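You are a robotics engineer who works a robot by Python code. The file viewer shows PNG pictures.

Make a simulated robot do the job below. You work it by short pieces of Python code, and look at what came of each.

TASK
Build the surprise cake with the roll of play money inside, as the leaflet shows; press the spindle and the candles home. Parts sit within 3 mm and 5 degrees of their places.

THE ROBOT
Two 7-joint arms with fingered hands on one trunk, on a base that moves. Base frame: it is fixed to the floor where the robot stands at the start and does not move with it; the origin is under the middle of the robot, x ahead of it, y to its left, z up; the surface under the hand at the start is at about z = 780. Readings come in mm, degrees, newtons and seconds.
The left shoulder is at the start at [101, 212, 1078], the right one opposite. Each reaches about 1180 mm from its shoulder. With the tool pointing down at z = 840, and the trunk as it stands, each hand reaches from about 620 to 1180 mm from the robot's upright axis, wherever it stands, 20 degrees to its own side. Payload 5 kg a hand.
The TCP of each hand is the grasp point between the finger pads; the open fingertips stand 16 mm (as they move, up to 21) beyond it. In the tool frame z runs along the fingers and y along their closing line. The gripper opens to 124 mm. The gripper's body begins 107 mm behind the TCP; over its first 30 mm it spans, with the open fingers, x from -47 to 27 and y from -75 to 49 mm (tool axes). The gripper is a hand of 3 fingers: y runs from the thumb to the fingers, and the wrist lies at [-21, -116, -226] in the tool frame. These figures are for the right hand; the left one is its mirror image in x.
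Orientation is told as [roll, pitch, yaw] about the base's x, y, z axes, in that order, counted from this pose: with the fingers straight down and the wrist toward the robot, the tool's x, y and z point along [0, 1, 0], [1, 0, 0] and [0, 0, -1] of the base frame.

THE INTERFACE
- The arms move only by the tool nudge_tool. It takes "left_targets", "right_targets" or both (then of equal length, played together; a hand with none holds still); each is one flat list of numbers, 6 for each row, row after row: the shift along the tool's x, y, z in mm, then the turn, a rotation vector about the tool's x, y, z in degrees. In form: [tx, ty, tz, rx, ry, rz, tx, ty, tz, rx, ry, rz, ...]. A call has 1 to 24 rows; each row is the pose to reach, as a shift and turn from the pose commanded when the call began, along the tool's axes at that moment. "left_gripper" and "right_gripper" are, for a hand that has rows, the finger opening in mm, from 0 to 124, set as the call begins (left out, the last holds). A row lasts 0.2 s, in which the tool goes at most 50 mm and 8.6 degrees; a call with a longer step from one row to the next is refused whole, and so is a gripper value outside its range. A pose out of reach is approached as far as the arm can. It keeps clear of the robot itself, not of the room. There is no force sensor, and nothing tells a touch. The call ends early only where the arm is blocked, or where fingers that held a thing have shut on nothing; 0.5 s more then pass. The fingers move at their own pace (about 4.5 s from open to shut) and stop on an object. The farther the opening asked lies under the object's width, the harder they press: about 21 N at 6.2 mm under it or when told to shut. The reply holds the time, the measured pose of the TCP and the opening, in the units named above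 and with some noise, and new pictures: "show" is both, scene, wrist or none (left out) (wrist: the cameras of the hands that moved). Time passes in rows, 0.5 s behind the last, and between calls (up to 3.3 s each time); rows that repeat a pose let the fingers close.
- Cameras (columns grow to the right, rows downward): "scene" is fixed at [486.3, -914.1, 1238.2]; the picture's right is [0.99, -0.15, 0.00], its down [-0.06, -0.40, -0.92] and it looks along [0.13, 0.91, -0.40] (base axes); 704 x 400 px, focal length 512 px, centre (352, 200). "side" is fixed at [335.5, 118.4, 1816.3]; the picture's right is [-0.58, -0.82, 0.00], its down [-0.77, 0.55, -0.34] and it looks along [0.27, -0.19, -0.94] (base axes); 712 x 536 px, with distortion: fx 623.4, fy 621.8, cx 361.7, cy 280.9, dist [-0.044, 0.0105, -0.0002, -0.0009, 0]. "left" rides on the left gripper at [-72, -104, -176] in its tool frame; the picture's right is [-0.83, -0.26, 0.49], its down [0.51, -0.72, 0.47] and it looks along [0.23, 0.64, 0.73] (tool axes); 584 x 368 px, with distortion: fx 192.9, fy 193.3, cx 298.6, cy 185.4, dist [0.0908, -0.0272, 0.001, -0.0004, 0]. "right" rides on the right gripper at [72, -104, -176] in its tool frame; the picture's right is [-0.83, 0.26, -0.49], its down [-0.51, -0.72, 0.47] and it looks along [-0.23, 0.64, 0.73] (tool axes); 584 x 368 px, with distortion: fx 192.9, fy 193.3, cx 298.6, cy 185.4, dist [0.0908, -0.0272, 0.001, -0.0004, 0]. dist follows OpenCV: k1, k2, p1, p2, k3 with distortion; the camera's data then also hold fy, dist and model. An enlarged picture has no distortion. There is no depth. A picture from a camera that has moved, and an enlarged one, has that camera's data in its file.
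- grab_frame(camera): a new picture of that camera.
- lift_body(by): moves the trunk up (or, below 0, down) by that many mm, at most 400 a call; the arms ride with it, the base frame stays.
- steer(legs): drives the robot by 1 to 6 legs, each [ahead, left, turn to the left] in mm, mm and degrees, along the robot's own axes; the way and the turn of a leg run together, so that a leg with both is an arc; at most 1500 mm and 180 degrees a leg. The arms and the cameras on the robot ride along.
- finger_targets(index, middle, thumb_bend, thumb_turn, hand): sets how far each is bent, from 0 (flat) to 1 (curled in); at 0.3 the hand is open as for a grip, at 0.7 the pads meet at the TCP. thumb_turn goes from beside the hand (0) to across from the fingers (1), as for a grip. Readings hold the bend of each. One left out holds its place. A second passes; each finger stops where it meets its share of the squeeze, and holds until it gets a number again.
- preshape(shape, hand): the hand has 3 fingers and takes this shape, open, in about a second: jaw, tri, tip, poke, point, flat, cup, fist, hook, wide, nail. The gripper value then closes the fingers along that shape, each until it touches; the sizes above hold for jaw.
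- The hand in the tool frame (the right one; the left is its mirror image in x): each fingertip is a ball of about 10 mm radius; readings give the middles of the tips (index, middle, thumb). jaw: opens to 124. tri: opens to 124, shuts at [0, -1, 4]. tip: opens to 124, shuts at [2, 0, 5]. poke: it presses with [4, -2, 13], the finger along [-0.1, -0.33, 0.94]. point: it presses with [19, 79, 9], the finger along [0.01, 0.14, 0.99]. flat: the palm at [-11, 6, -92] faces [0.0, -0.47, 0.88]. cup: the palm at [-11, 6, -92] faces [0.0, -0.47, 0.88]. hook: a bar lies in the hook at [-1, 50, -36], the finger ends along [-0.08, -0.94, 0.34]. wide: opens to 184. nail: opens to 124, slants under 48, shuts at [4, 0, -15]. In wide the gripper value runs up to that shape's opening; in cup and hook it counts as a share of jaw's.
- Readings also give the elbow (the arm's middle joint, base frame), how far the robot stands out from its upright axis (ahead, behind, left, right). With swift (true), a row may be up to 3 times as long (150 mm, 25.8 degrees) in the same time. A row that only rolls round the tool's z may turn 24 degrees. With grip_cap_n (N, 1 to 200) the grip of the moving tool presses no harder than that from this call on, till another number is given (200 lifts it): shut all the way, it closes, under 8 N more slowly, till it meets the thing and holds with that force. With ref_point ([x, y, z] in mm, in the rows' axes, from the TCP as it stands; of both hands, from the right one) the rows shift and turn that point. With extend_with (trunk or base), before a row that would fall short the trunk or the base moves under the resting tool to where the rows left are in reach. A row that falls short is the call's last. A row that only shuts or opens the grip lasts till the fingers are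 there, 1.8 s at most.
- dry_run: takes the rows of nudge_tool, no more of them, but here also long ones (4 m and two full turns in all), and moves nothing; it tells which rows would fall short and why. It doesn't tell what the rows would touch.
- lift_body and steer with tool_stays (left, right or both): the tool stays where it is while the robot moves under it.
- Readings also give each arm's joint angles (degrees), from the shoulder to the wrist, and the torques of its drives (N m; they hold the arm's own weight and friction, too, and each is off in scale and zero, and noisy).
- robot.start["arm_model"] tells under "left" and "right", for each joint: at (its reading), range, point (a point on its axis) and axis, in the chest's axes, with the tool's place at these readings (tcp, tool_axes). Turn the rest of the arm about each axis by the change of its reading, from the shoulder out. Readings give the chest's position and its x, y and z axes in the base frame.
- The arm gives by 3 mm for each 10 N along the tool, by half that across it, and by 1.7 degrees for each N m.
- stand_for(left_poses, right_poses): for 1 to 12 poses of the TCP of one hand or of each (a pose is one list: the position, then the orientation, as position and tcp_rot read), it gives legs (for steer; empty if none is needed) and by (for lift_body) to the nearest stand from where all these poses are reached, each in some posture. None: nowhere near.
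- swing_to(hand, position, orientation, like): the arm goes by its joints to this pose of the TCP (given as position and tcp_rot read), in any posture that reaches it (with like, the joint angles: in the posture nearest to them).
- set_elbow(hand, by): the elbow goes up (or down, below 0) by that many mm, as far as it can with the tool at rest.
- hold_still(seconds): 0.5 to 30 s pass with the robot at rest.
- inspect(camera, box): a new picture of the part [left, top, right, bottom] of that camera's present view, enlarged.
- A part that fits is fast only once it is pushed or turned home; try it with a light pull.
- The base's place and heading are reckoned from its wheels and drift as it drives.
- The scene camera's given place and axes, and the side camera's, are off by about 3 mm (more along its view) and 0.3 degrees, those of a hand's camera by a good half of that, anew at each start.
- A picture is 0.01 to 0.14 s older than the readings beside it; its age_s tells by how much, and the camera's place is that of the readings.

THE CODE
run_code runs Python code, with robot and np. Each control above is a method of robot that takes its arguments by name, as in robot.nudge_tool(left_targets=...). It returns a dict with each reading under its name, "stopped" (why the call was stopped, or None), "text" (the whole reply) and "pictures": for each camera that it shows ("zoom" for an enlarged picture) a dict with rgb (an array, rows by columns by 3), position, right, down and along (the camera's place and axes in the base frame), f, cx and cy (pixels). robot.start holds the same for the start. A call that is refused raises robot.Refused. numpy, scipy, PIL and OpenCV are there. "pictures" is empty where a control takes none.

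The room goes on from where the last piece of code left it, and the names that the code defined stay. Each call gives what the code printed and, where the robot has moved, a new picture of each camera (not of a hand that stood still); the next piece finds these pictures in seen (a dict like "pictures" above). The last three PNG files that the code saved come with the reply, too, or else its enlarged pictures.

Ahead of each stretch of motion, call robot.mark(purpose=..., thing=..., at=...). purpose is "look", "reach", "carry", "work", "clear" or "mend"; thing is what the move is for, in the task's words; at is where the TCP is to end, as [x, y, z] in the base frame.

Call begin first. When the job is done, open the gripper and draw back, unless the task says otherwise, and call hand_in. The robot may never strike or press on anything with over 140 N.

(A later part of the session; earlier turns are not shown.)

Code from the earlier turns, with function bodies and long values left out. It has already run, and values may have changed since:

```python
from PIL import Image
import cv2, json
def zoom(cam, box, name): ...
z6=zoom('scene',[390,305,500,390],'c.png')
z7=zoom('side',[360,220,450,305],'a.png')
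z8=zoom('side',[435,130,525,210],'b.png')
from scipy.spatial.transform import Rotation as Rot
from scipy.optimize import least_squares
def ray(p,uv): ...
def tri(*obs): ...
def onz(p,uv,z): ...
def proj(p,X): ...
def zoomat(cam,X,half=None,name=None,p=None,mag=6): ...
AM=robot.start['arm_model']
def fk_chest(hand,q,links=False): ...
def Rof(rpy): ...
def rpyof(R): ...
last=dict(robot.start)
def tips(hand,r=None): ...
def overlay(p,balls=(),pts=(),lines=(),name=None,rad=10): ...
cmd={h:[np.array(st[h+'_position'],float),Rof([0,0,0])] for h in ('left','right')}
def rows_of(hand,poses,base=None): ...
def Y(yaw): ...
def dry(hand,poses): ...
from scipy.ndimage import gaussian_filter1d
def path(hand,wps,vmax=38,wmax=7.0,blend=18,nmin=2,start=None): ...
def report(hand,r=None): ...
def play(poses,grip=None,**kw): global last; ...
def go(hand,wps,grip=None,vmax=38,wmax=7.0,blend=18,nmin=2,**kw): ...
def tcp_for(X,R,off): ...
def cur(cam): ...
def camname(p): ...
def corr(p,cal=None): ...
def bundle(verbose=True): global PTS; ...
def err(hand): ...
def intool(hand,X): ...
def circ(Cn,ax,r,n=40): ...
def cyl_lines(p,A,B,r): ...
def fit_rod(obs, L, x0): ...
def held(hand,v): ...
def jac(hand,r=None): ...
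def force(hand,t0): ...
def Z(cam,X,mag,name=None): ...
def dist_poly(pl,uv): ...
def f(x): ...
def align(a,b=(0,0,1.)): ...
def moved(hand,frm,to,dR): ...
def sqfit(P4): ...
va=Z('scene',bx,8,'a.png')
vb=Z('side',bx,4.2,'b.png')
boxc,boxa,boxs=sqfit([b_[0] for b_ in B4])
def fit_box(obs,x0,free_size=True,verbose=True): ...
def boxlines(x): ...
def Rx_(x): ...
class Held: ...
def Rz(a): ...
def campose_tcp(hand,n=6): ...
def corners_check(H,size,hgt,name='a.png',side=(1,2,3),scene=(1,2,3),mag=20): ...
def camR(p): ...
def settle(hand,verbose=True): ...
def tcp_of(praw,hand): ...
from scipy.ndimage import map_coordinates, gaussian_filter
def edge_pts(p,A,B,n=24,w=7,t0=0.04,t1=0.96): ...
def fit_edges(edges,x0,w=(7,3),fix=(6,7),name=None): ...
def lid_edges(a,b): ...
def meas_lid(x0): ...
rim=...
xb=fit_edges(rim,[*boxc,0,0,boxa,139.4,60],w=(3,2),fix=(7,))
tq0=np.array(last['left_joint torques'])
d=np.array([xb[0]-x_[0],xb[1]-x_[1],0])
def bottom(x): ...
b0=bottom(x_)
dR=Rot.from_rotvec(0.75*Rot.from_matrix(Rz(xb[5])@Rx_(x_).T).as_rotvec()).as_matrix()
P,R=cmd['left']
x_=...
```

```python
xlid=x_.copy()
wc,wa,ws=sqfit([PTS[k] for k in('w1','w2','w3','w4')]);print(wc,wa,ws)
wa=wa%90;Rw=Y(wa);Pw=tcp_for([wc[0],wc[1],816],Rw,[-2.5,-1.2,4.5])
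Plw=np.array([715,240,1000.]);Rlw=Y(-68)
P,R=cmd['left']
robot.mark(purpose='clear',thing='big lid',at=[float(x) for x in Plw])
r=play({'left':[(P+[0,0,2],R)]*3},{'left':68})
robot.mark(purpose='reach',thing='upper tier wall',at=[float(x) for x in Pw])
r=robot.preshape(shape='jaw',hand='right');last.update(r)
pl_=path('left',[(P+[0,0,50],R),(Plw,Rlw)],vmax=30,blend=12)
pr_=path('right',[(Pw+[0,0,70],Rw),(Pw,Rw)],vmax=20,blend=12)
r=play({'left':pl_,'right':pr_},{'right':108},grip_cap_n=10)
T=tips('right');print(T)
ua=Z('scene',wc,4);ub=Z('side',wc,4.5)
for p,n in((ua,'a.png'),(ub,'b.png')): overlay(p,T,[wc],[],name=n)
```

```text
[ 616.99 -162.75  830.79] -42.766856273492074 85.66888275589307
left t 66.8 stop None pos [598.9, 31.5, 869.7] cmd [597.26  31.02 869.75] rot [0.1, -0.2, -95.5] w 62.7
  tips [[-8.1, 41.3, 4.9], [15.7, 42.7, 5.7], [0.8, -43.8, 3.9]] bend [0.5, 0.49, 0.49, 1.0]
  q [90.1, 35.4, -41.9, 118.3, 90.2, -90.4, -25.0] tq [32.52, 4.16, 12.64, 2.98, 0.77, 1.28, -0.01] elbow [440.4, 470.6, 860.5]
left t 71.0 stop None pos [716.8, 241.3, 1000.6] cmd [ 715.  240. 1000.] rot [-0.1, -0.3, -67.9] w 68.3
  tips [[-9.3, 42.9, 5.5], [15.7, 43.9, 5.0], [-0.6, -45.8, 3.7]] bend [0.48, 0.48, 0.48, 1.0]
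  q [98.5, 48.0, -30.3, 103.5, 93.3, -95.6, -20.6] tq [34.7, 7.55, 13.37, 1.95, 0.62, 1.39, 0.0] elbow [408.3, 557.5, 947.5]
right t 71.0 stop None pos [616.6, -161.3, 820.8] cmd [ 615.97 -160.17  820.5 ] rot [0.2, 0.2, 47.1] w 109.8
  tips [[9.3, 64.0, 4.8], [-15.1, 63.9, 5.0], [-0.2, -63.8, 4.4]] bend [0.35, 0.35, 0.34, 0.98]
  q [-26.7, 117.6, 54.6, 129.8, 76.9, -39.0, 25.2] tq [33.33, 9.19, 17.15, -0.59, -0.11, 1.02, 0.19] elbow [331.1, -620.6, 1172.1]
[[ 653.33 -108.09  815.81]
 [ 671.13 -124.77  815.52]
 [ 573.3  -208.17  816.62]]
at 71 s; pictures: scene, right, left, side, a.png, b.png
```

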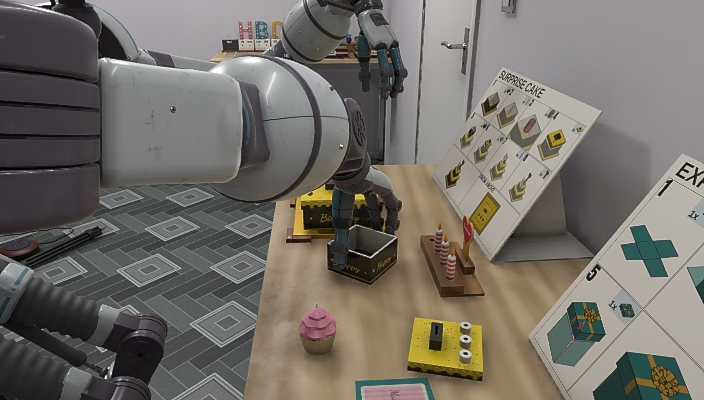

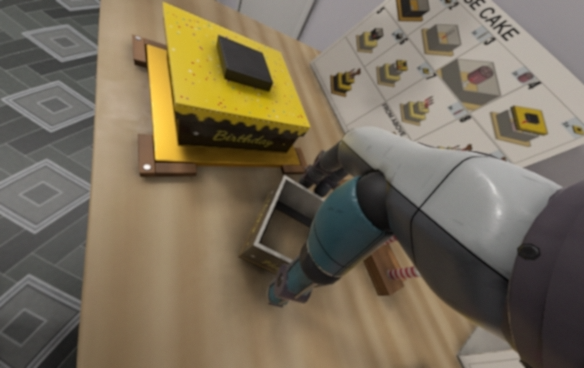

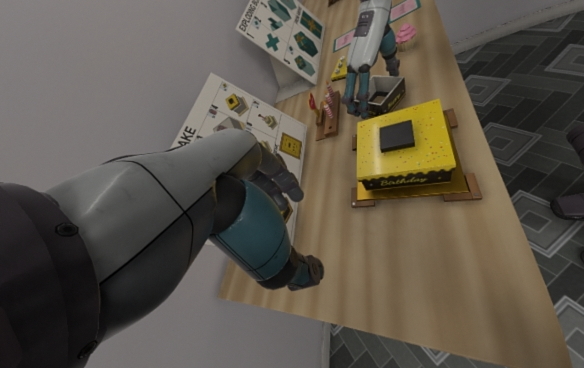

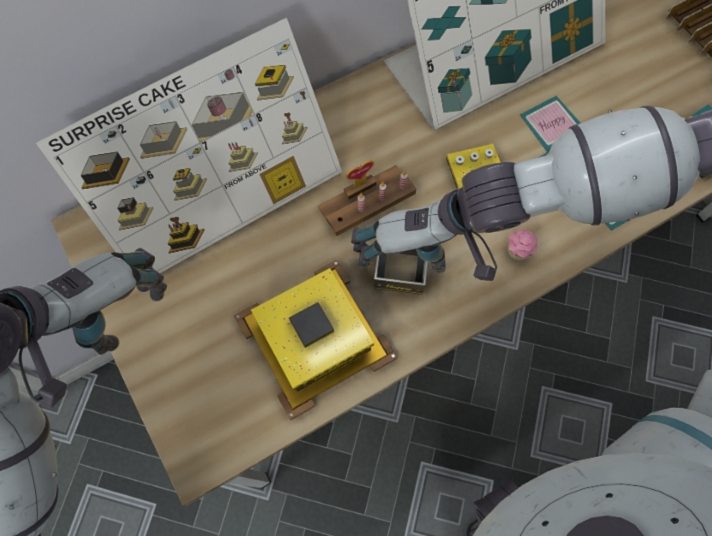

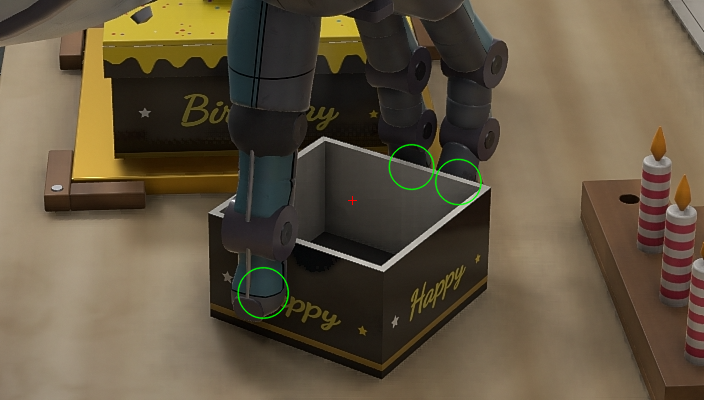

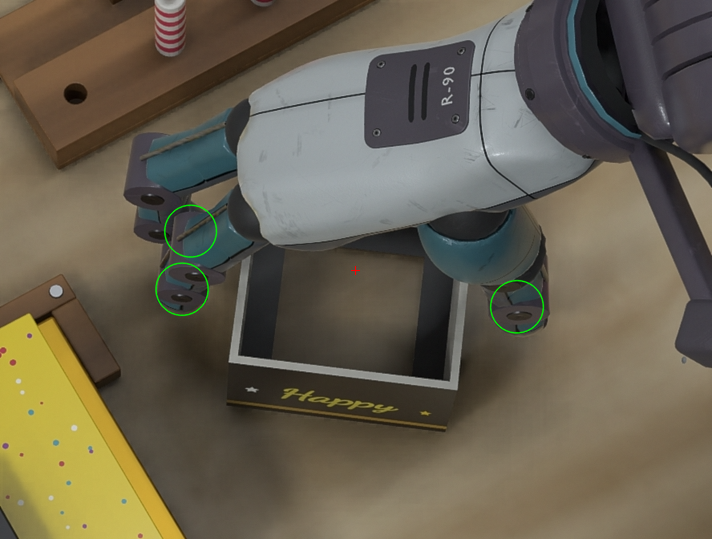

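```python
X=xlid[:3]+[0,0,14]
vb=Z('side',X,9,'a.png');vl=Z('left',X-[0,0,20],3.2,'b.png');vb2=Z('side',xlid[:3],3.9,'c.png')
ring=(((1,1,0),(1,-1,0)),((1,-1,0),(-1,-1,0)),((-1,-1,0),(-1,1,0)),((-1,1,0),(1,1,0)))
xlid2=fit_edges([(vb2,A,B) for A,B in (ring[0],ring[1],ring[3])],[*xlid[:3],0,0,xlid[5],145.76,18.6],w=(4,2),fix=(2,3,4,6,7))
xboss=fit_edges([(vb,A,B) for A,B in (ring[0],ring[1],ring[3])],[*X,0,0,xlid[5],53.3,14],w=(6,3),fix=(2,3,4,7),name=('a.png',))
r=play({'right':[tuple(cmd['right'])]},{'right':0},grip_cap_n=10)
```

```text
fit [600.59  31.4  853.43   0.    -0.    -5.6  145.76  18.6 ] n 80 med 0.45
  fit [600.48  31.23 867.43   0.    -0.    -5.59  53.64  14.  ] n 80 med 0.01
right t 72.7 stop None pos [616.6, -161.3, 821.3] cmd [ 615.97 -160.17  820.5 ] rot [0.2, 0.2, 47.1] w 83.4
  tips [[9.0, 48.6, 4.8], [-16.1, 50.4, 5.0], [-0.3, -51.4, 4.1]] bend [0.44, 0.44, 0.43, 0.99]
  q [-26.6, 117.6, 54.6, 129.8, 76.9, -39.0, 25.2] tq [31.88, 11.3, 16.88, -2.38, -0.09, 0.88, 0.15] elbow [331.1, -620.6, 1172.1]
at 73 s; pictures: scene, right, side, b.png, c.png, a.png
```

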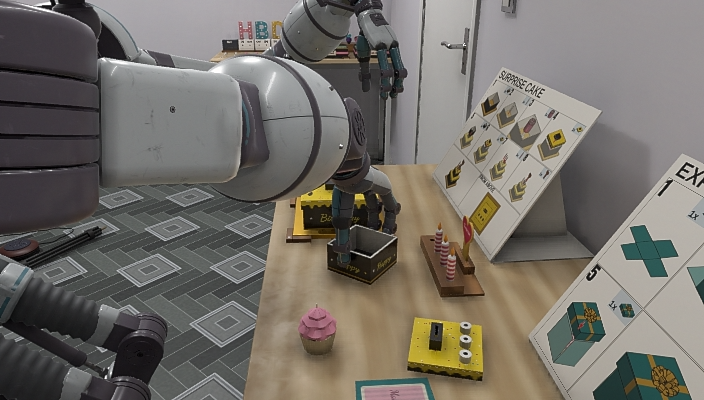

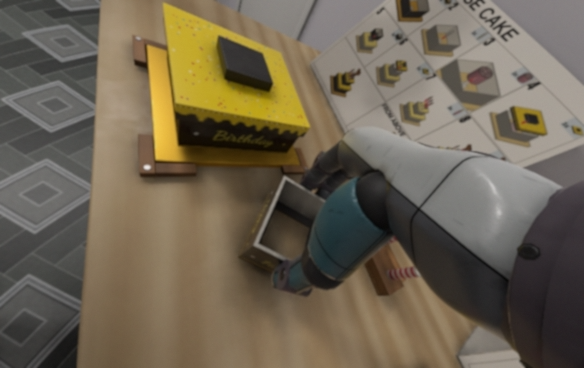

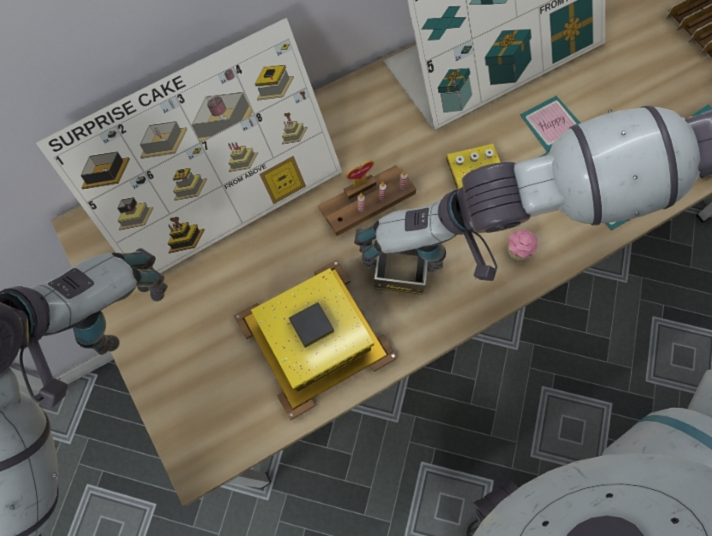

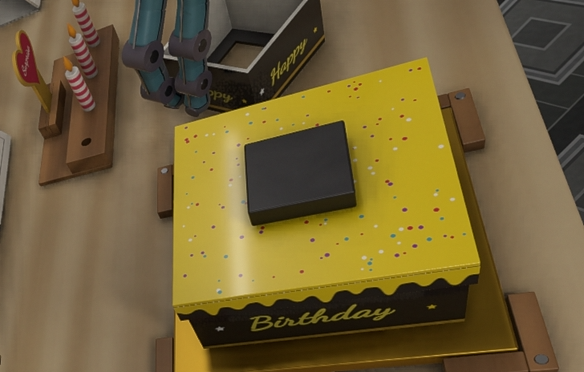

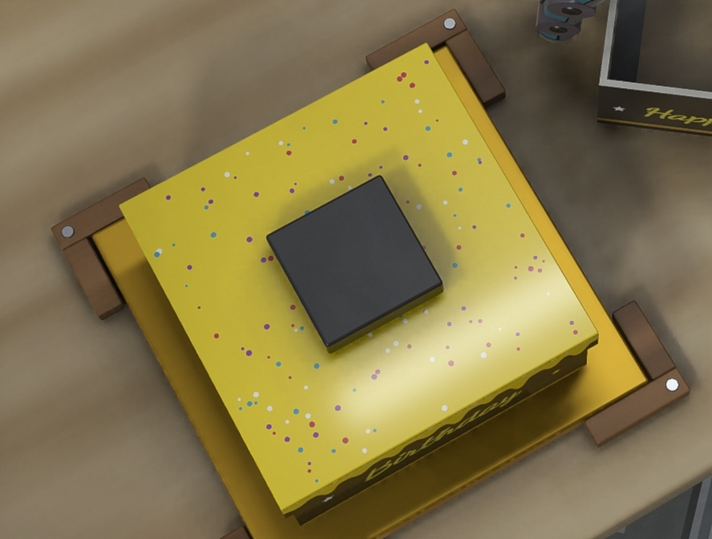

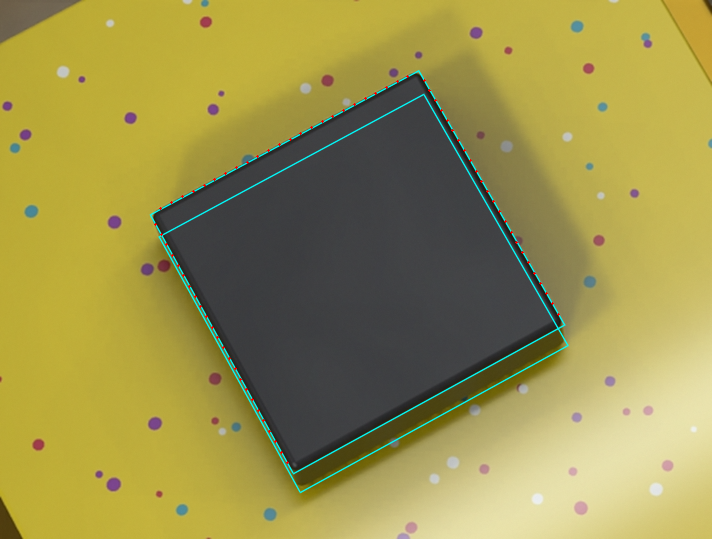

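```python
Rt=Y(90+xboss[5]);Pt=tcp_for([xboss[0],xboss[1],889],Rt,[-1.5,-1.0,4.5])
robot.mark(purpose='carry',thing='upper tier wall',at=[float(x) for x in Pt])
P=cmd['right'][0]
up=[(P+[0,0,d],Rw) for d in (4,14)]
ps=up+path('right',[(P+[0,0,115],Y(wa+6)),([Pt[0],Pt[1],936],Rt),([Pt[0],Pt[1],914],Rt)],vmax=26,blend=10,start=up[-1])
r=play({'right':ps})
X=np.array([xboss[0],xboss[1],895])
ua=Z('scene',X,7,'a.png');ub=Z('side',X+[0,0,10],6,'b.png');uc=Z('left',X,4,'c.png')
```

```text
right t 76.4 stop None pos [598.3, 31.3, 914.2] cmd [599.09  32.37 914.  ] rot [-0.1, 0.0, 84.3] w 82.6
  tips [[9.0, 48.6, 4.8], [-16.1, 50.4, 5.0], [-0.3, -51.4, 4.1]] bend [0.44, 0.44, 0.43, 0.99]
  q [-29.6, 140.0, 70.3, 119.2, 112.8, -41.9, -14.3] tq [41.57, 3.71, 18.65, -4.6, 0.5, 1.21, 0.3] elbow [463.8, -495.7, 1225.2]
at 76 s; pictures: scene, right, side, a.png, b.png, c.png
```

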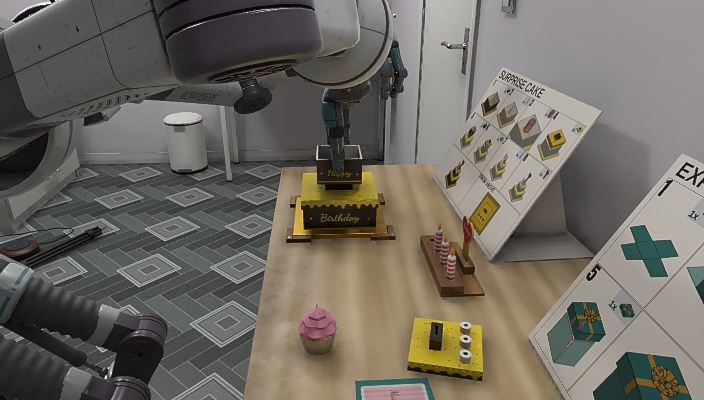

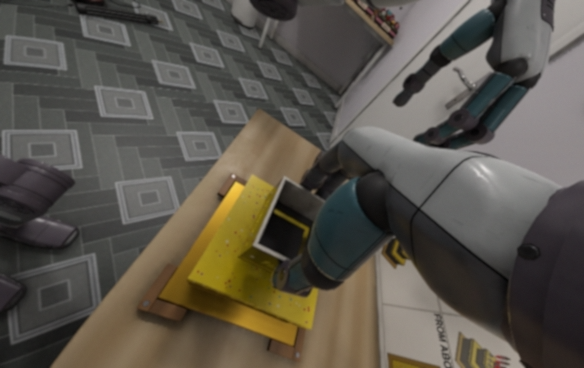

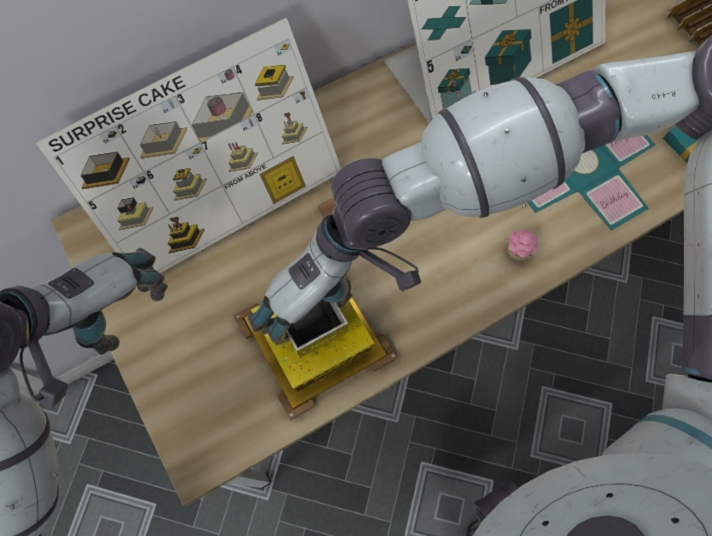

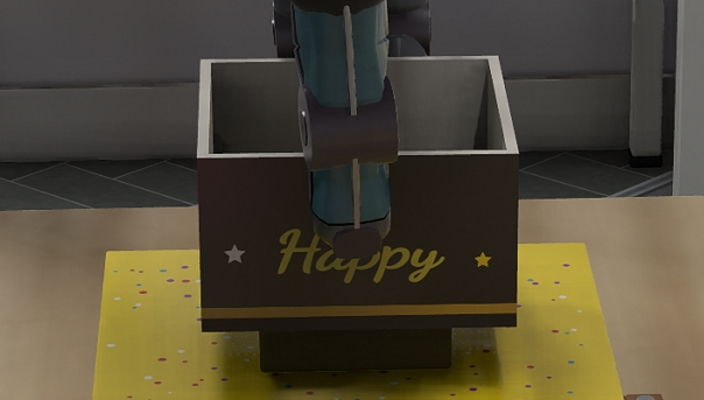

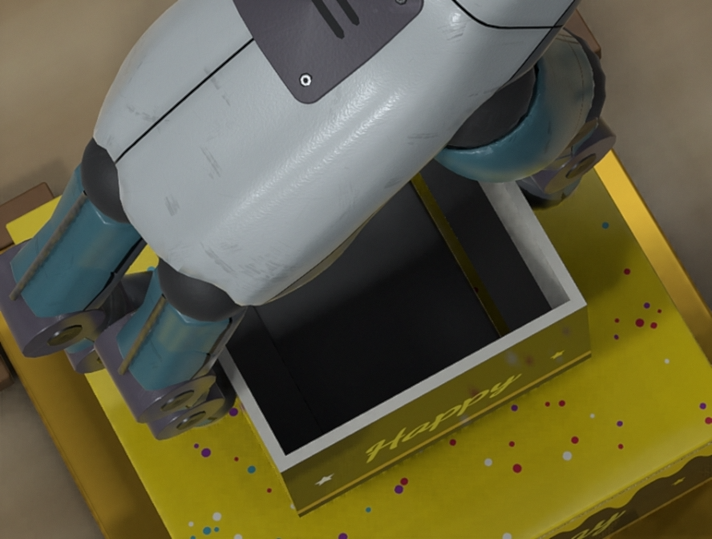

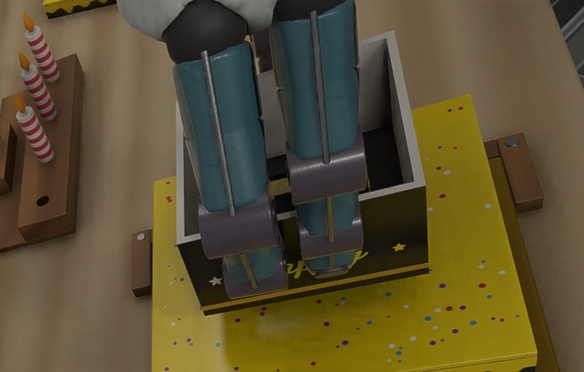

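```python
xw=fit_box([(ua,(201,59),(-1,1,0)),(ua,(498,56),(1,1,0)),(ua,(519,153),(1,-1,0)),(ua,(196,158),(-1,-1,0)),(ua,(201,332),(-1,-1,1)),(ua,(517,326),(1,-1,1)),
 (ub,(587,303),(-1,-1,0)),(ub,(281,472),(-1,1,0)),(ub,(591,355),(-1,-1,1)),(ub,(300,517),(-1,1,1))],[600,31,924,0,0,-5.6,85.8,50])
def wall_edges(a,b): return [(a,(-1,1,0),(-1,-1,0)),(a,(1,1,0),(1,-1,0)),(a,(-1,1,0),(1,1,0),.02,.24),(a,(-1,1,0),(1,1,0),.8,.98),(a,(-1,-1,0),(1,-1,0),.02,.28),(a,(-1,-1,0),(1,-1,0),.68,.98),
   (a,(-1,-1,0),(-1,-1,1),.4,.98),(a,(1,-1,0),(1,-1,1),.4,.98),(a,(-1,-1,1),(1,-1,1),.02,.15),(a,(-1,-1,1),(1,-1,1),.85,.98),
   (b,(-1,1,0),(-1,-1,0)),(b,(-1,-1,0),(1,-1,0),.02,.35),(b,(-1,1,0),(1,1,0),.02,.2)]
xw=fit_edges(wall_edges(ua,ub),xw,w=(3,2),fix=(),name=('a.png','b.png'));print(bottom(xw))
z7c=corr(z7);print([onz(z7c,uv,783.5) for uv in [(243,204),(437,227)]])
```

```text
[601.22  29.84 923.63   0.04   0.16  -5.59  85.61  49.77] res [ 0.4  0.3  0.5 -0.5  0.1 -0.   1.7 -0.4  1.4 -0.7  0.1  0.1  0.6  1.4  0.4  0.2  0.7  1.7  0.5  0.1 -0.1 -0.1]
  fit [601.14  30.03 923.48   0.09   0.18  -5.6   85.76  49.91] n 320 med 0.23
[600.98  30.11 873.57]
[array([ 655.89, -161.32,  783.5 ]), array([ 618.58, -201.9 ,  783.5 ])]
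at 76 s; pictures: a.png, b.png
```

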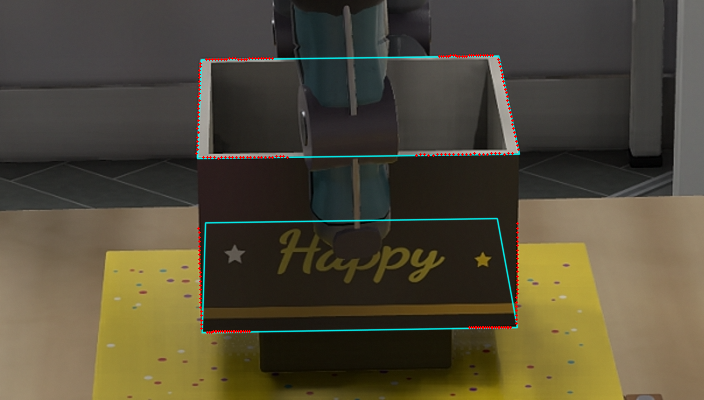

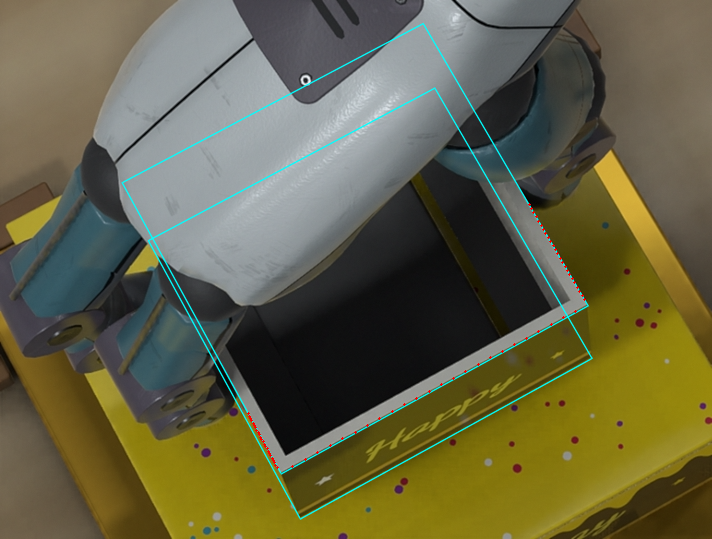

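```python
def meas_wall(x0,w=(7,3,2)):
    x0=np.array(x0,float);X=x0[:3]-[0,0,28]
    x=fit_edges(wall_edges(Z('scene',X,7),Z('side',X+[0,0,10],6)),x0,w=w,name=('a.png','b.png'));print('  bottom',bottom(x));return x
tq0=np.array(last['right_joint torques'])
d=np.array([xboss[0],xboss[1],869.2])-bottom(xw)
P,R=cmd['right']
r=go('right',[(P+d,R)],vmax=2.5)
xw=meas_wall(xw+np.r_[d,np.zeros(5)],w=(5,3,2))
```

```text
right t 77.5 stop None pos [599.4, 32.3, 909.5] cmd [598.59  33.49 909.63] rot [-0.1, 0.0, 84.2] w 82.6
  tips [[9.0, 48.6, 4.8], [-16.1, 50.4, 5.0], [-0.3, -51.4, 4.1]] bend [0.44, 0.44, 0.43, 0.99]
  q [-29.8, 140.1, 69.9, 119.4, 112.3, -41.4, -14.1] tq [39.95, 3.83, 18.35, -3.88, 0.35, 1.14, 0.25] elbow [460.6, -494.8, 1222.3]
  fit [601.11  30.72 919.13   0.17   0.1   -5.63  85.76  49.91] n 320 med 0.23
  bottom [601.03  30.87 869.22]
at 78 s; pictures: scene, right, side, a.png, b.png
```

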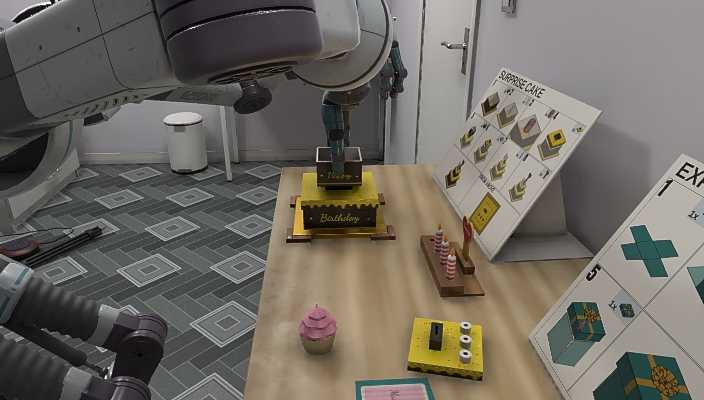

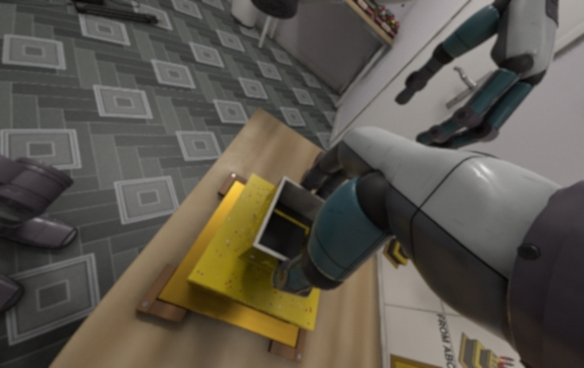

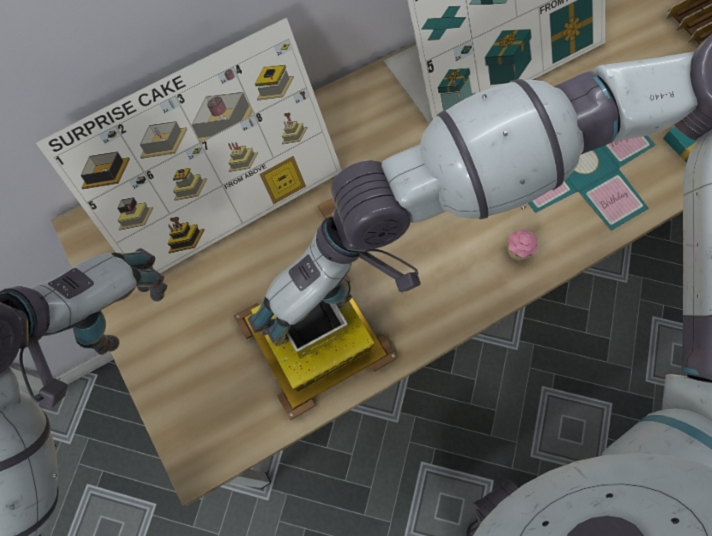

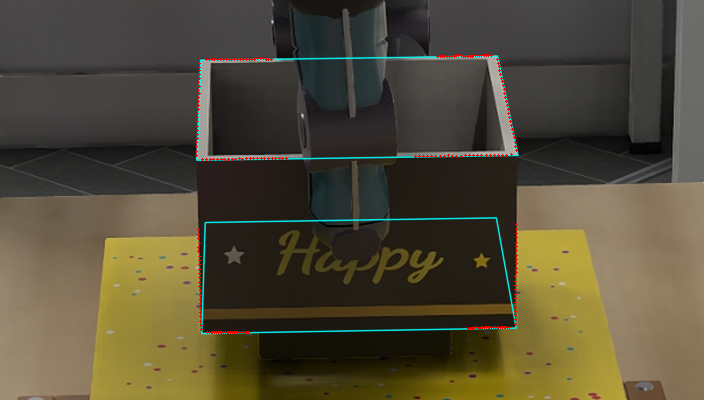

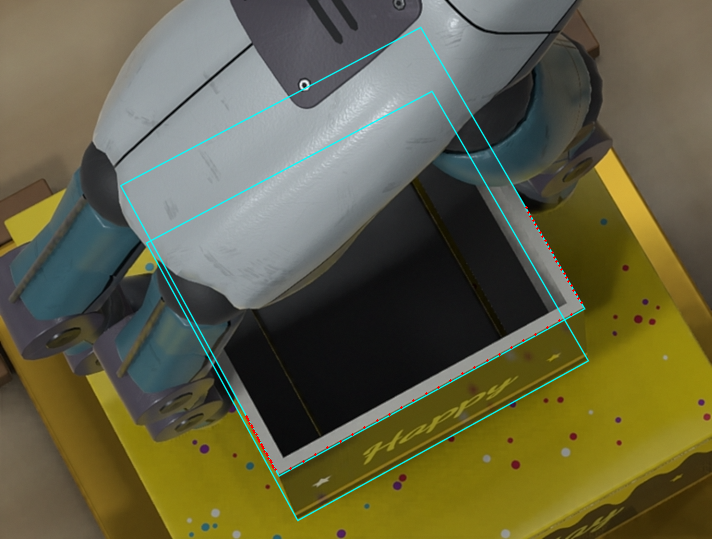

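```python
P,R=cmd['right'];P=P+[-0.8,0.35,0]
r=play({'right':[(P-[0,0,d],R) for d in (0.3,1.2,2.6,4.2,6)]})
xw=meas_wall([xboss[0],xboss[1],last['right_position'][2]+9.6,0,0,xw[5],xw[6],xw[7]],w=(5,3,2));print(force('right',tq0))
if bottom(xw)[2]<865 and abs(xw[3])<1 and abs(xw[4])<1:
    r=go('right',[(cmd['right'][0]-[0,0,bottom(xw)[2]-852.4],R)],vmax=4)
    xw=meas_wall([xboss[0],xboss[1],last['right_position'][2]+9.6,0,0,xw[5],xw[6],xw[7]],w=(5,3,2));print(force('right',tq0))
```

```text
right t 78.8 stop None pos [598.0, 32.7, 905.3] cmd [597.79  33.84 903.63] rot [-0.1, 0.0, 84.3] w 82.6
  tips [[9.0, 48.6, 4.8], [-16.1, 50.4, 5.0], [-0.3, -51.4, 4.1]] bend [0.44, 0.44, 0.43, 0.99]
  q [-30.0, 140.1, 69.5, 119.6, 111.8, -40.9, -13.9] tq [40.93, 5.46, 19.0, -4.45, 0.47, 1.13, 0.15] elbow [464.2, -493.2, 1217.8]
  fit [600.33  30.8  914.01  -0.58   0.15  -5.62  85.76  49.91] n 273 med 0.13
  bottom [600.19  30.3  864.1 ]
[ 0.12  0.54 -1.29]
right t 80.2 stop None pos [599.3, 34.1, 894.0] cmd [597.79  33.84 891.93] rot [-0.2, 0.0, 84.3] w 81.8
  tips [[9.0, 48.6, 4.8], [-16.1, 50.4, 5.0], [-0.3, -51.4, 4.1]] bend [0.44, 0.44, 0.43, 0.99]
  q [-30.6, 140.4, 68.7, 119.6, 110.8, -39.9, -13.7] tq [38.17, 5.05, 16.55, -3.1, 0.5, 0.62, 0.3] elbow [464.5, -490.4, 1217.4]
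  fit [600.41  31.61 903.53   0.07   0.01  -5.63  85.76  49.91] n 320 med 0.23
  bottom [600.41  31.67 853.62]
[-1.26  0.68 -5.6 ]
at 80 s; pictures: scene, right, side, a.png, b.png
```

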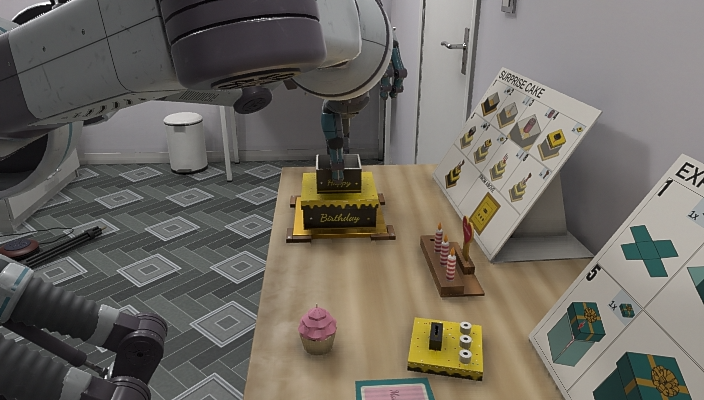

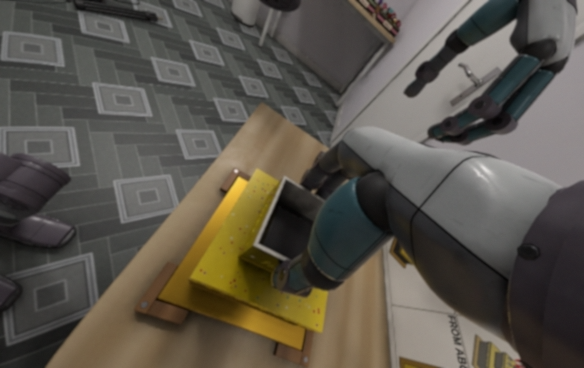

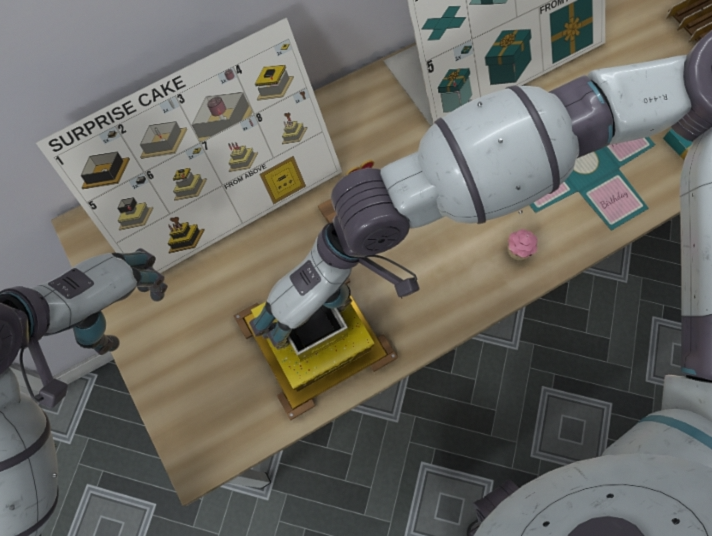

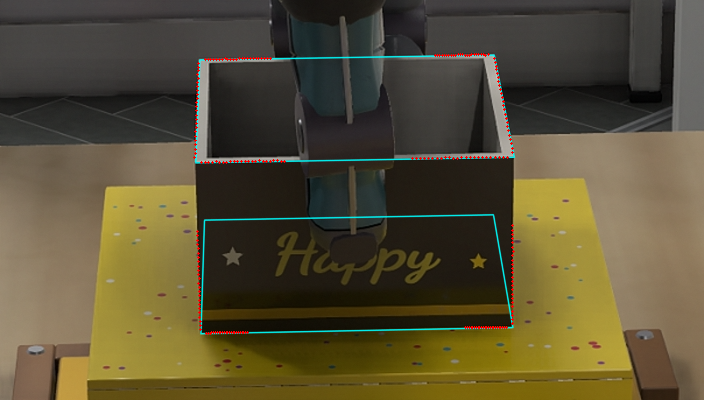

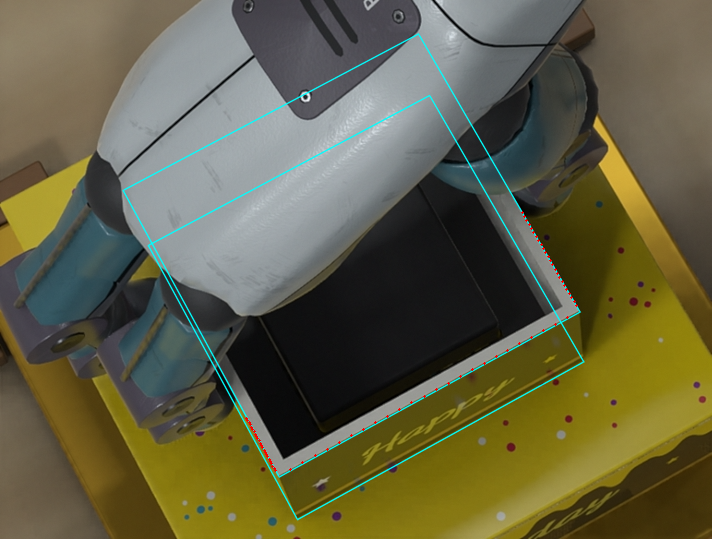

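```python
xwall=xw.copy()
sc,sa,ss=sqfit([PTS[k] for k in('s++','s+-','s--','s-+')]);print(sc,sa,ss)
def lidplan(y0,y1):
    s=[sc[0],sc[1]];c=[600,31]
    return [([*c,935],Y(84.4)),([640,-200,950],Y((84.4+y0)/2+15)),([*s,900],Y(y0)),([*s,797],Y(y0)),([*s,900],Y(y0)),([640,-200,950],Y((y0+y1)/2+15)),([*c,950],Y(y1)),([*c,908],Y(y1))]
for y0,y1 in ((sa-90,84.4),(sa,174.4),(sa+180,-5.6)):
    print(y0,y1);r=dry('right',lidplan(y0,y1))
def ik_track(hand,poses,q0=None):
    q=np.array(q0 if q0 is not None else last[hand+'_joint angles'],float);Rc=np.array(last['chest axes']).T;pc=np.array(last['chest position']);rg=np.array(AM[hand]['range']);out=[]
    for P,R in poses:
        qp=q.copy()
        def f(q):
            p_,A=fk_chest(hand,q)
            return np.r_[Rc@p_+pc-P,Rot.from_matrix((Rc@A)@R.T).as_rotvec(degrees=True)*5,0.03*(q-qp),0.006*(q-rg.mean(1))]
        s=least_squares(f,np.clip(q,rg[:,0]+.01,rg[:,1]-.01),bounds=(rg[:,0],rg[:,1]));q=s.x
        out.append((q.copy(),Rc@fk_chest(hand,q,True)[2][3]+pc,np.linalg.norm(s.fun[:6])))
    return out
for y0,y1 in ((sa-90,84.4),(sa,174.4),(sa+180,-5.6)):
    o=ik_track('right',path('right',lidplan(y0,y1),blend=0));print(y0)
    for a_ in o[::6]+[o[-1]]: print(np.round(a_[0]),np.round(a_[1]),round(a_[2],1))
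```

```text
[ 689.19 -393.98  795.66] -20.540135785679865 91.5222377468479
-110.54013578567987 84.4
right hand would fall short: row 3, 4, 5, 6 (row 3: joint 6, 7 at its end (1 is at the shoulder); short by 30.0 mm and 35.0 degrees; another posture of the arm reaches the last pose; with extend_with the robot looks for a place from which the rows are in reach)
right fingertips at the last pose, as now bent (base frame): [[597.0, 80.0, 903.0], [622.0, 79.0, 903.0], [596.0, -21.0, 904.0]]
-20.540135785679865 174.4
right hand would fall short: row 7, 8 (row 7: joint 2 at its end (1 is at the shoulder); short by 57.0 mm and 19.0 degrees; another posture of the arm reaches the last pose; with extend_with the robot looks for a place from which the rows are in reach)
right fingertips at the last pose, as now bent (base frame): [[551.0, 26.0, 903.0], [553.0, 51.0, 903.0], [653.0, 25.0, 904.0]]
159.45986421432013 -5.6
right hand would fall short: row 7, 8 (row 7: joint 2 at its end (1 is at the shoulder); short by 13.0 mm and 5.0 degrees; another posture of the arm reaches the last pose; with extend_with the robot looks for a place from which the rows are in reach)
right fingertips at the last pose, as now bent (base frame): [[651.0, 35.0, 903.0], [649.0, 10.0, 903.0], [549.0, 36.0, 904.0]]
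-110.54013578567987
[-30. 140.  69. 119. 112. -40. -15.] [ 462. -491. 1223.] 0.0
[-10. 133.  51. 128.  94. -36.  27.] [ 367. -541. 1302.] 0.0
[  3. 129.  39. 133.  75. -50.  73.] [ 300. -568. 1329.] 0.0
[  5. 135.  33. 130.  75. -68. 109.] [ 313. -534. 1362.] 0.0
[  1. 142.  28. 120.  90. -80. 135.] [ 353. -490. 1375.] 0.0
[ -6. 146.  23. 106. 106. -85. 154.] [ 399. -467. 1352.] 0.0
[ -2. 147.  23. 109. 104. -84. 148.] [ 380. -462. 1376.] 0.0
[  5. 144.  25. 124.  86. -72. 128.] [ 336. -478. 1399.] 0.0
[  9. 138.  28. 132.  74. -56. 100.] [ 296. -522. 1387.] 0.0
[  7. 136.  33. 132.  80. -36.  63.] [ 303. -528. 1376.] 0.0
[-10. 138.  52. 124. 111. -32.   5.] [ 387. -511. 1319.] 0.0
[-23. 142.  62. 119. 119. -36. -19.] [ 452. -480. 1262.] 0.0
-20.540135785679865
[-30. 140.  69. 119. 112. -40. -15.] [ 462. -491. 1223.] 0.0
[-12. 122.  54. 124. 106. -42.   3.] [ 320. -604. 1245.] 0.0
[  2. 113.  36. 126.  79. -49.  45.] [ 242. -643. 1233.] 0.0
[  1. 115.  27. 123.  62. -60.  82.] [ 249. -641. 1234.] 0.0
[  7. 115.  26. 124.  68. -56.  71.] [ 232. -641. 1247.] 0.0
[  7. 114.  28. 122.  95. -40.  17.] [ 231. -643. 1243.] 0.0
[ -9. 117.  47. 115. 129. -49. -38.] [ 290. -625. 1231.] 0.0
[-21. 130.  60. 107. 144. -66. -73.] [ 392. -556. 1239.] 0.0
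[-39. 147.  83.  99. 139. -89. -90.] [ 508. -443. 1176.] 0.1
[ -48.  147.   90.  105.  131.  -91. -100.] [ 518. -443. 1119.] 60.3
159.45986421432013
[-30. 140.  69. 119. 112. -40. -15.] [ 462. -491. 1223.] 0.0
[-34. 131.  76. 107. 137. -71. -69.] [ 420. -553. 1184.] 0.0
[ -33.  127.   68.   91.  136. -101. -113.] [ 398. -575. 1177.] 0.0
[ -35.  127.   59.   84.  130. -102. -134.] [ 404. -574. 1159.] 0.0
[ -24.  125.   57.   93.  142.  -88. -103.] [ 370. -587. 1206.] 0.0
[-13. 123.  51. 112. 139. -55. -56.] [ 330. -599. 1243.] 0.0
[  7. 141.  31. 128. 110. -21.  16.] [ 319. -497. 1396.] 0.0
[-14. 147.  63. 132.  73. -66.  96.] [ 433. -446. 1331.] 0.0
[-45. 147.  90. 132.  62. -95. 103.] [ 516. -443. 1138.] 16.4
at 80 s; pictures: scene, side
```

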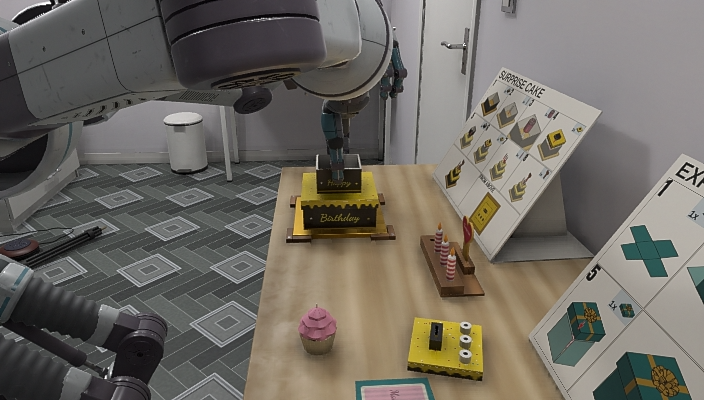

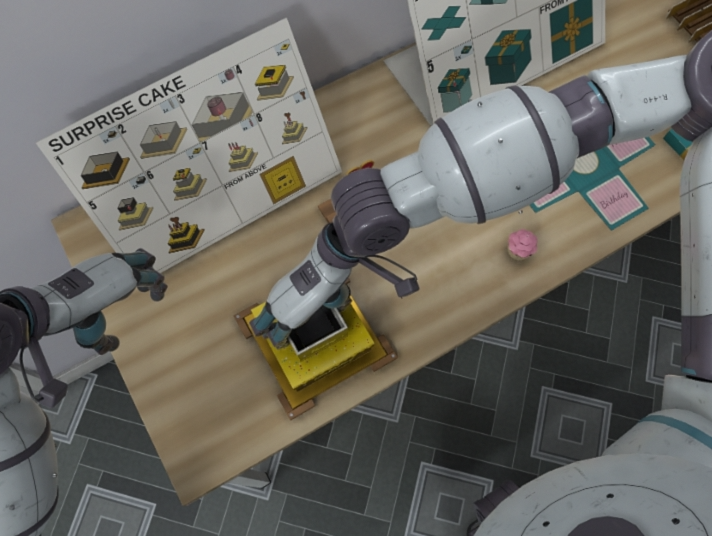

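```python
s_=[sc[0],sc[1]];y0=sa+180
plan=[([600,33,935],Y(84.4)),([650,-200,945],Y(120)),([*s_,880],Y(y0)),([*s_,796],Y(y0)),([*s_,920],Y(y0)),([660,-300,950],Y(100)),([630,-180,950],Y(45)),([600,-69,950],Y(-5.6)),([600,-69,906],Y(-5.6)),([600,-69,950],Y(-5.6)),([747,-269,920],Y(50)),([747,-269,835],Y(50)),([747,-269,980],Y(50)),([579,-40,980],Y(60)),([579,-40,945],Y(60)),([579,-40,1000],Y(60)),([785,-298,900],Y(-5)),([785,-298,850],Y(-5)),([785,-298,1020],Y(-5)),([612,-70,1020],Y(-5.6)),([612,-70,970],Y(-5.6))]
r=dry('right',plan)
o=ik_track('right',path('right',plan[:4],blend=0))
q=o[-1][0];Rc=np.array(last['chest axes']).T;pc=np.array(last['chest position']);print(fk_chest('right',q,True)[2]@Rc.T+pc)
z8c=corr(z8);z6c=corr(z6)
xs=fit_edges([(z8c,A,B) for A,B in (ring[0],ring[1])]+[(z6c,A,B) for A,B in (ring[0],ring[2],ring[3])]+[(z6c,(1,-1,1),(-1,-1,1)),(z6c,(1,-1,0),(1,-1,1)),(z6c,(-1,-1,0),(-1,-1,1)),(z8c,(-1,1,1),(1,1,1)),(z8c,(-1,1,1),(-1,-1,1))],[*sc,0,0,sa,91.6,14.5],w=(4,2),fix=(),name=('a.png','b.png'))
for k in('h1','h2','h3','blk -x,-y','blk +x,-y','blk +x,+y','blk -x,+y'): print(k,(PTS[k]-xs[:3])@Rx_(xs))
```

```text
every row is in reach
right fingertips at the last pose, as now bent (base frame): [[663.0, -66.0, 965.0], [661.0, -91.0, 965.0], [561.0, -65.0, 966.0]]
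[[  99.56 -128.6  1077.38]
 [  99.56 -212.3  1077.38]
 [ 184.11 -325.9  1100.98]
 [ 409.71 -572.1  1144.65]
 [ 548.18 -542.39 1110.1 ]
 [ 805.08 -414.61 1021.5 ]
 [ 774.14 -403.    977.62]]
  fit [ 689.14 -394.08  795.53    0.01    0.11  -20.34   91.81   14.71] n 247 med 0.25
h1 [23.96 28.69 10.47]
h2 [23.82 -0.17 10.5 ]
h3 [ 23.87 -29.09  10.62]
blk -x,-y [-21.66 -18.67  16.22]
blk +x,-y [ -6.41 -18.61  16.59]
blk +x,+y [-6.18 18.8  16.16]
blk -x,+y [-21.64  18.97  15.83]
at 80 s; pictures: scene, side, a.png, b.png
```

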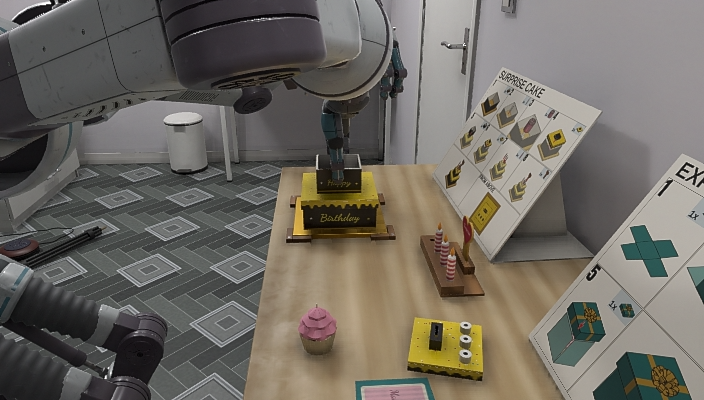

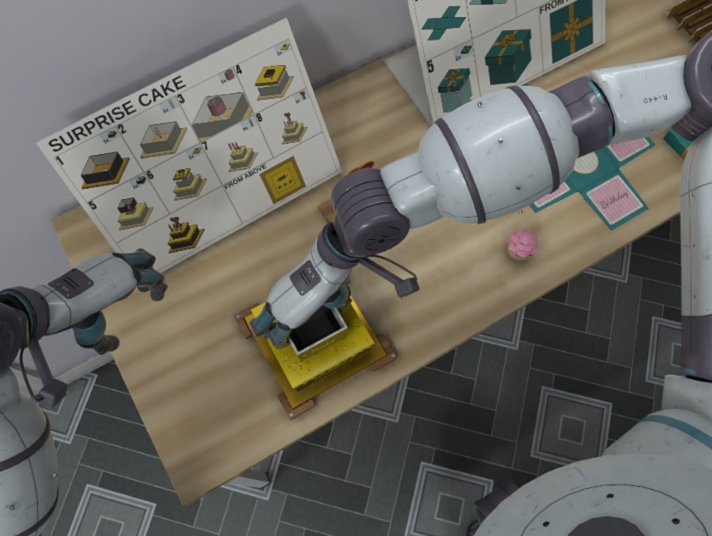

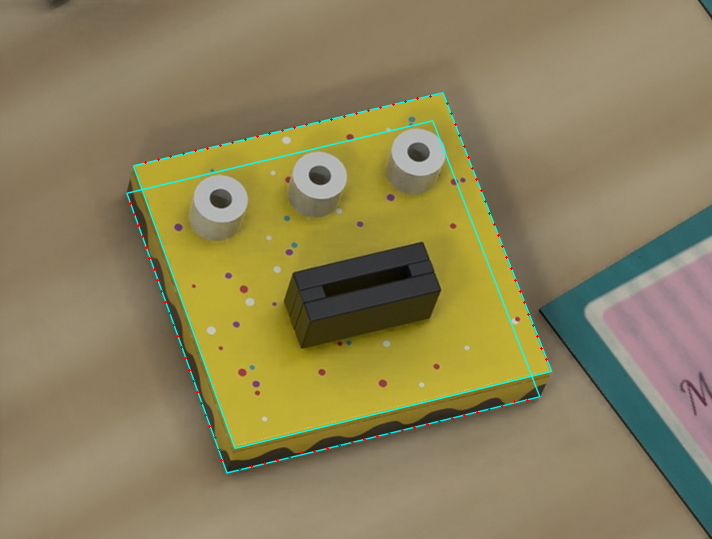

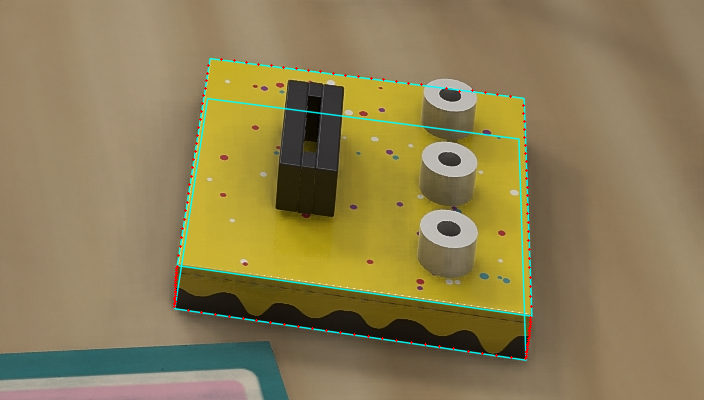

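```python
Rs=Y(xs[5]+180);Ps=tcp_for([xs[0],xs[1],791.8],Rs,[-2.2,-1.0,4.5])
P,R=cmd['right']
robot.mark(purpose='clear',thing='upper tier wall',at=[float(x) for x in P+[0,0,50]])
r=play({'right':[(P+[0,0,1.5],R)]*3},{'right':110})
robot.mark(purpose='reach',thing='small lid',at=[float(x) for x in Ps])
r=go('right',[(P+[0,0,55],R),([650,-200,945],Y(122)),(Ps+[0,0,90],Rs),(Ps+[0,0,24],Rs)],vmax=34,blend=12)
T=tips('right');print(T)
ua=Z('scene',xs[:3]+[0,0,15],3.5);uc=Z('right',xs[:3],2.2)
for p,n in((ua,'a.png'),(uc,'b.png')): overlay(p,T,[xs[:3]],boxlines(xs),name=n)
va=Z('scene',xwall[:3]-[0,0,28],7);vb=Z('side',xwall[:3]-[0,0,10],6);vl=Z('left',xwall[:3]-[0,0,28],4)
xwall=fit_edges([(p,A,B) for p in(vb,va) for A,B in ring],xwall,w=(3,2),name=('c.png',))
```

```text
right t 81.2 stop None pos [599.2, 34.0, 894.0] cmd [597.79  33.84 893.43] rot [-0.1, 0.0, 84.2] w 96.4
  tips [[9.5, 55.9, 4.5], [-16.2, 56.8, 5.0], [0.1, -60.3, 3.3]] bend [0.4, 0.4, 0.39, 0.99]
  q [-30.5, 140.4, 68.7, 119.7, 110.8, -39.9, -13.6] tq [40.16, 4.14, 19.29, -3.18, 0.55, 1.16, 0.22] elbow [464.5, -490.4, 1217.4]
right t 85.5 stop None pos [687.4, -397.2, 821.1] cmd [ 687.44 -395.8   820.3 ] rot [0.1, -0.3, 159.6] w 110.7
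  tips [[8.2, 64.5, 5.3], [-16.2, 63.8, 4.9], [0.8, -65.8, 4.3]] bend [0.34, 0.35, 0.35, 0.98]
  q [-42.2, 125.2, 69.1, 83.8, 125.2, -104.6, -131.4] tq [43.81, 6.15, 17.55, -2.93, 0.73, -1.07, 0.23] elbow [400.8, -583.4, 1124.9]
[[ 624.06 -382.4   816.15]
 [ 633.22 -359.78  816.51]
 [ 748.77 -420.88  816.46]]
  fit [600.41  31.61 904.36  -0.21  -0.1   -5.65  85.76  49.91] n 104 med 0.0
at 86 s; pictures: scene, right, side, a.png, b.png, c.png
```

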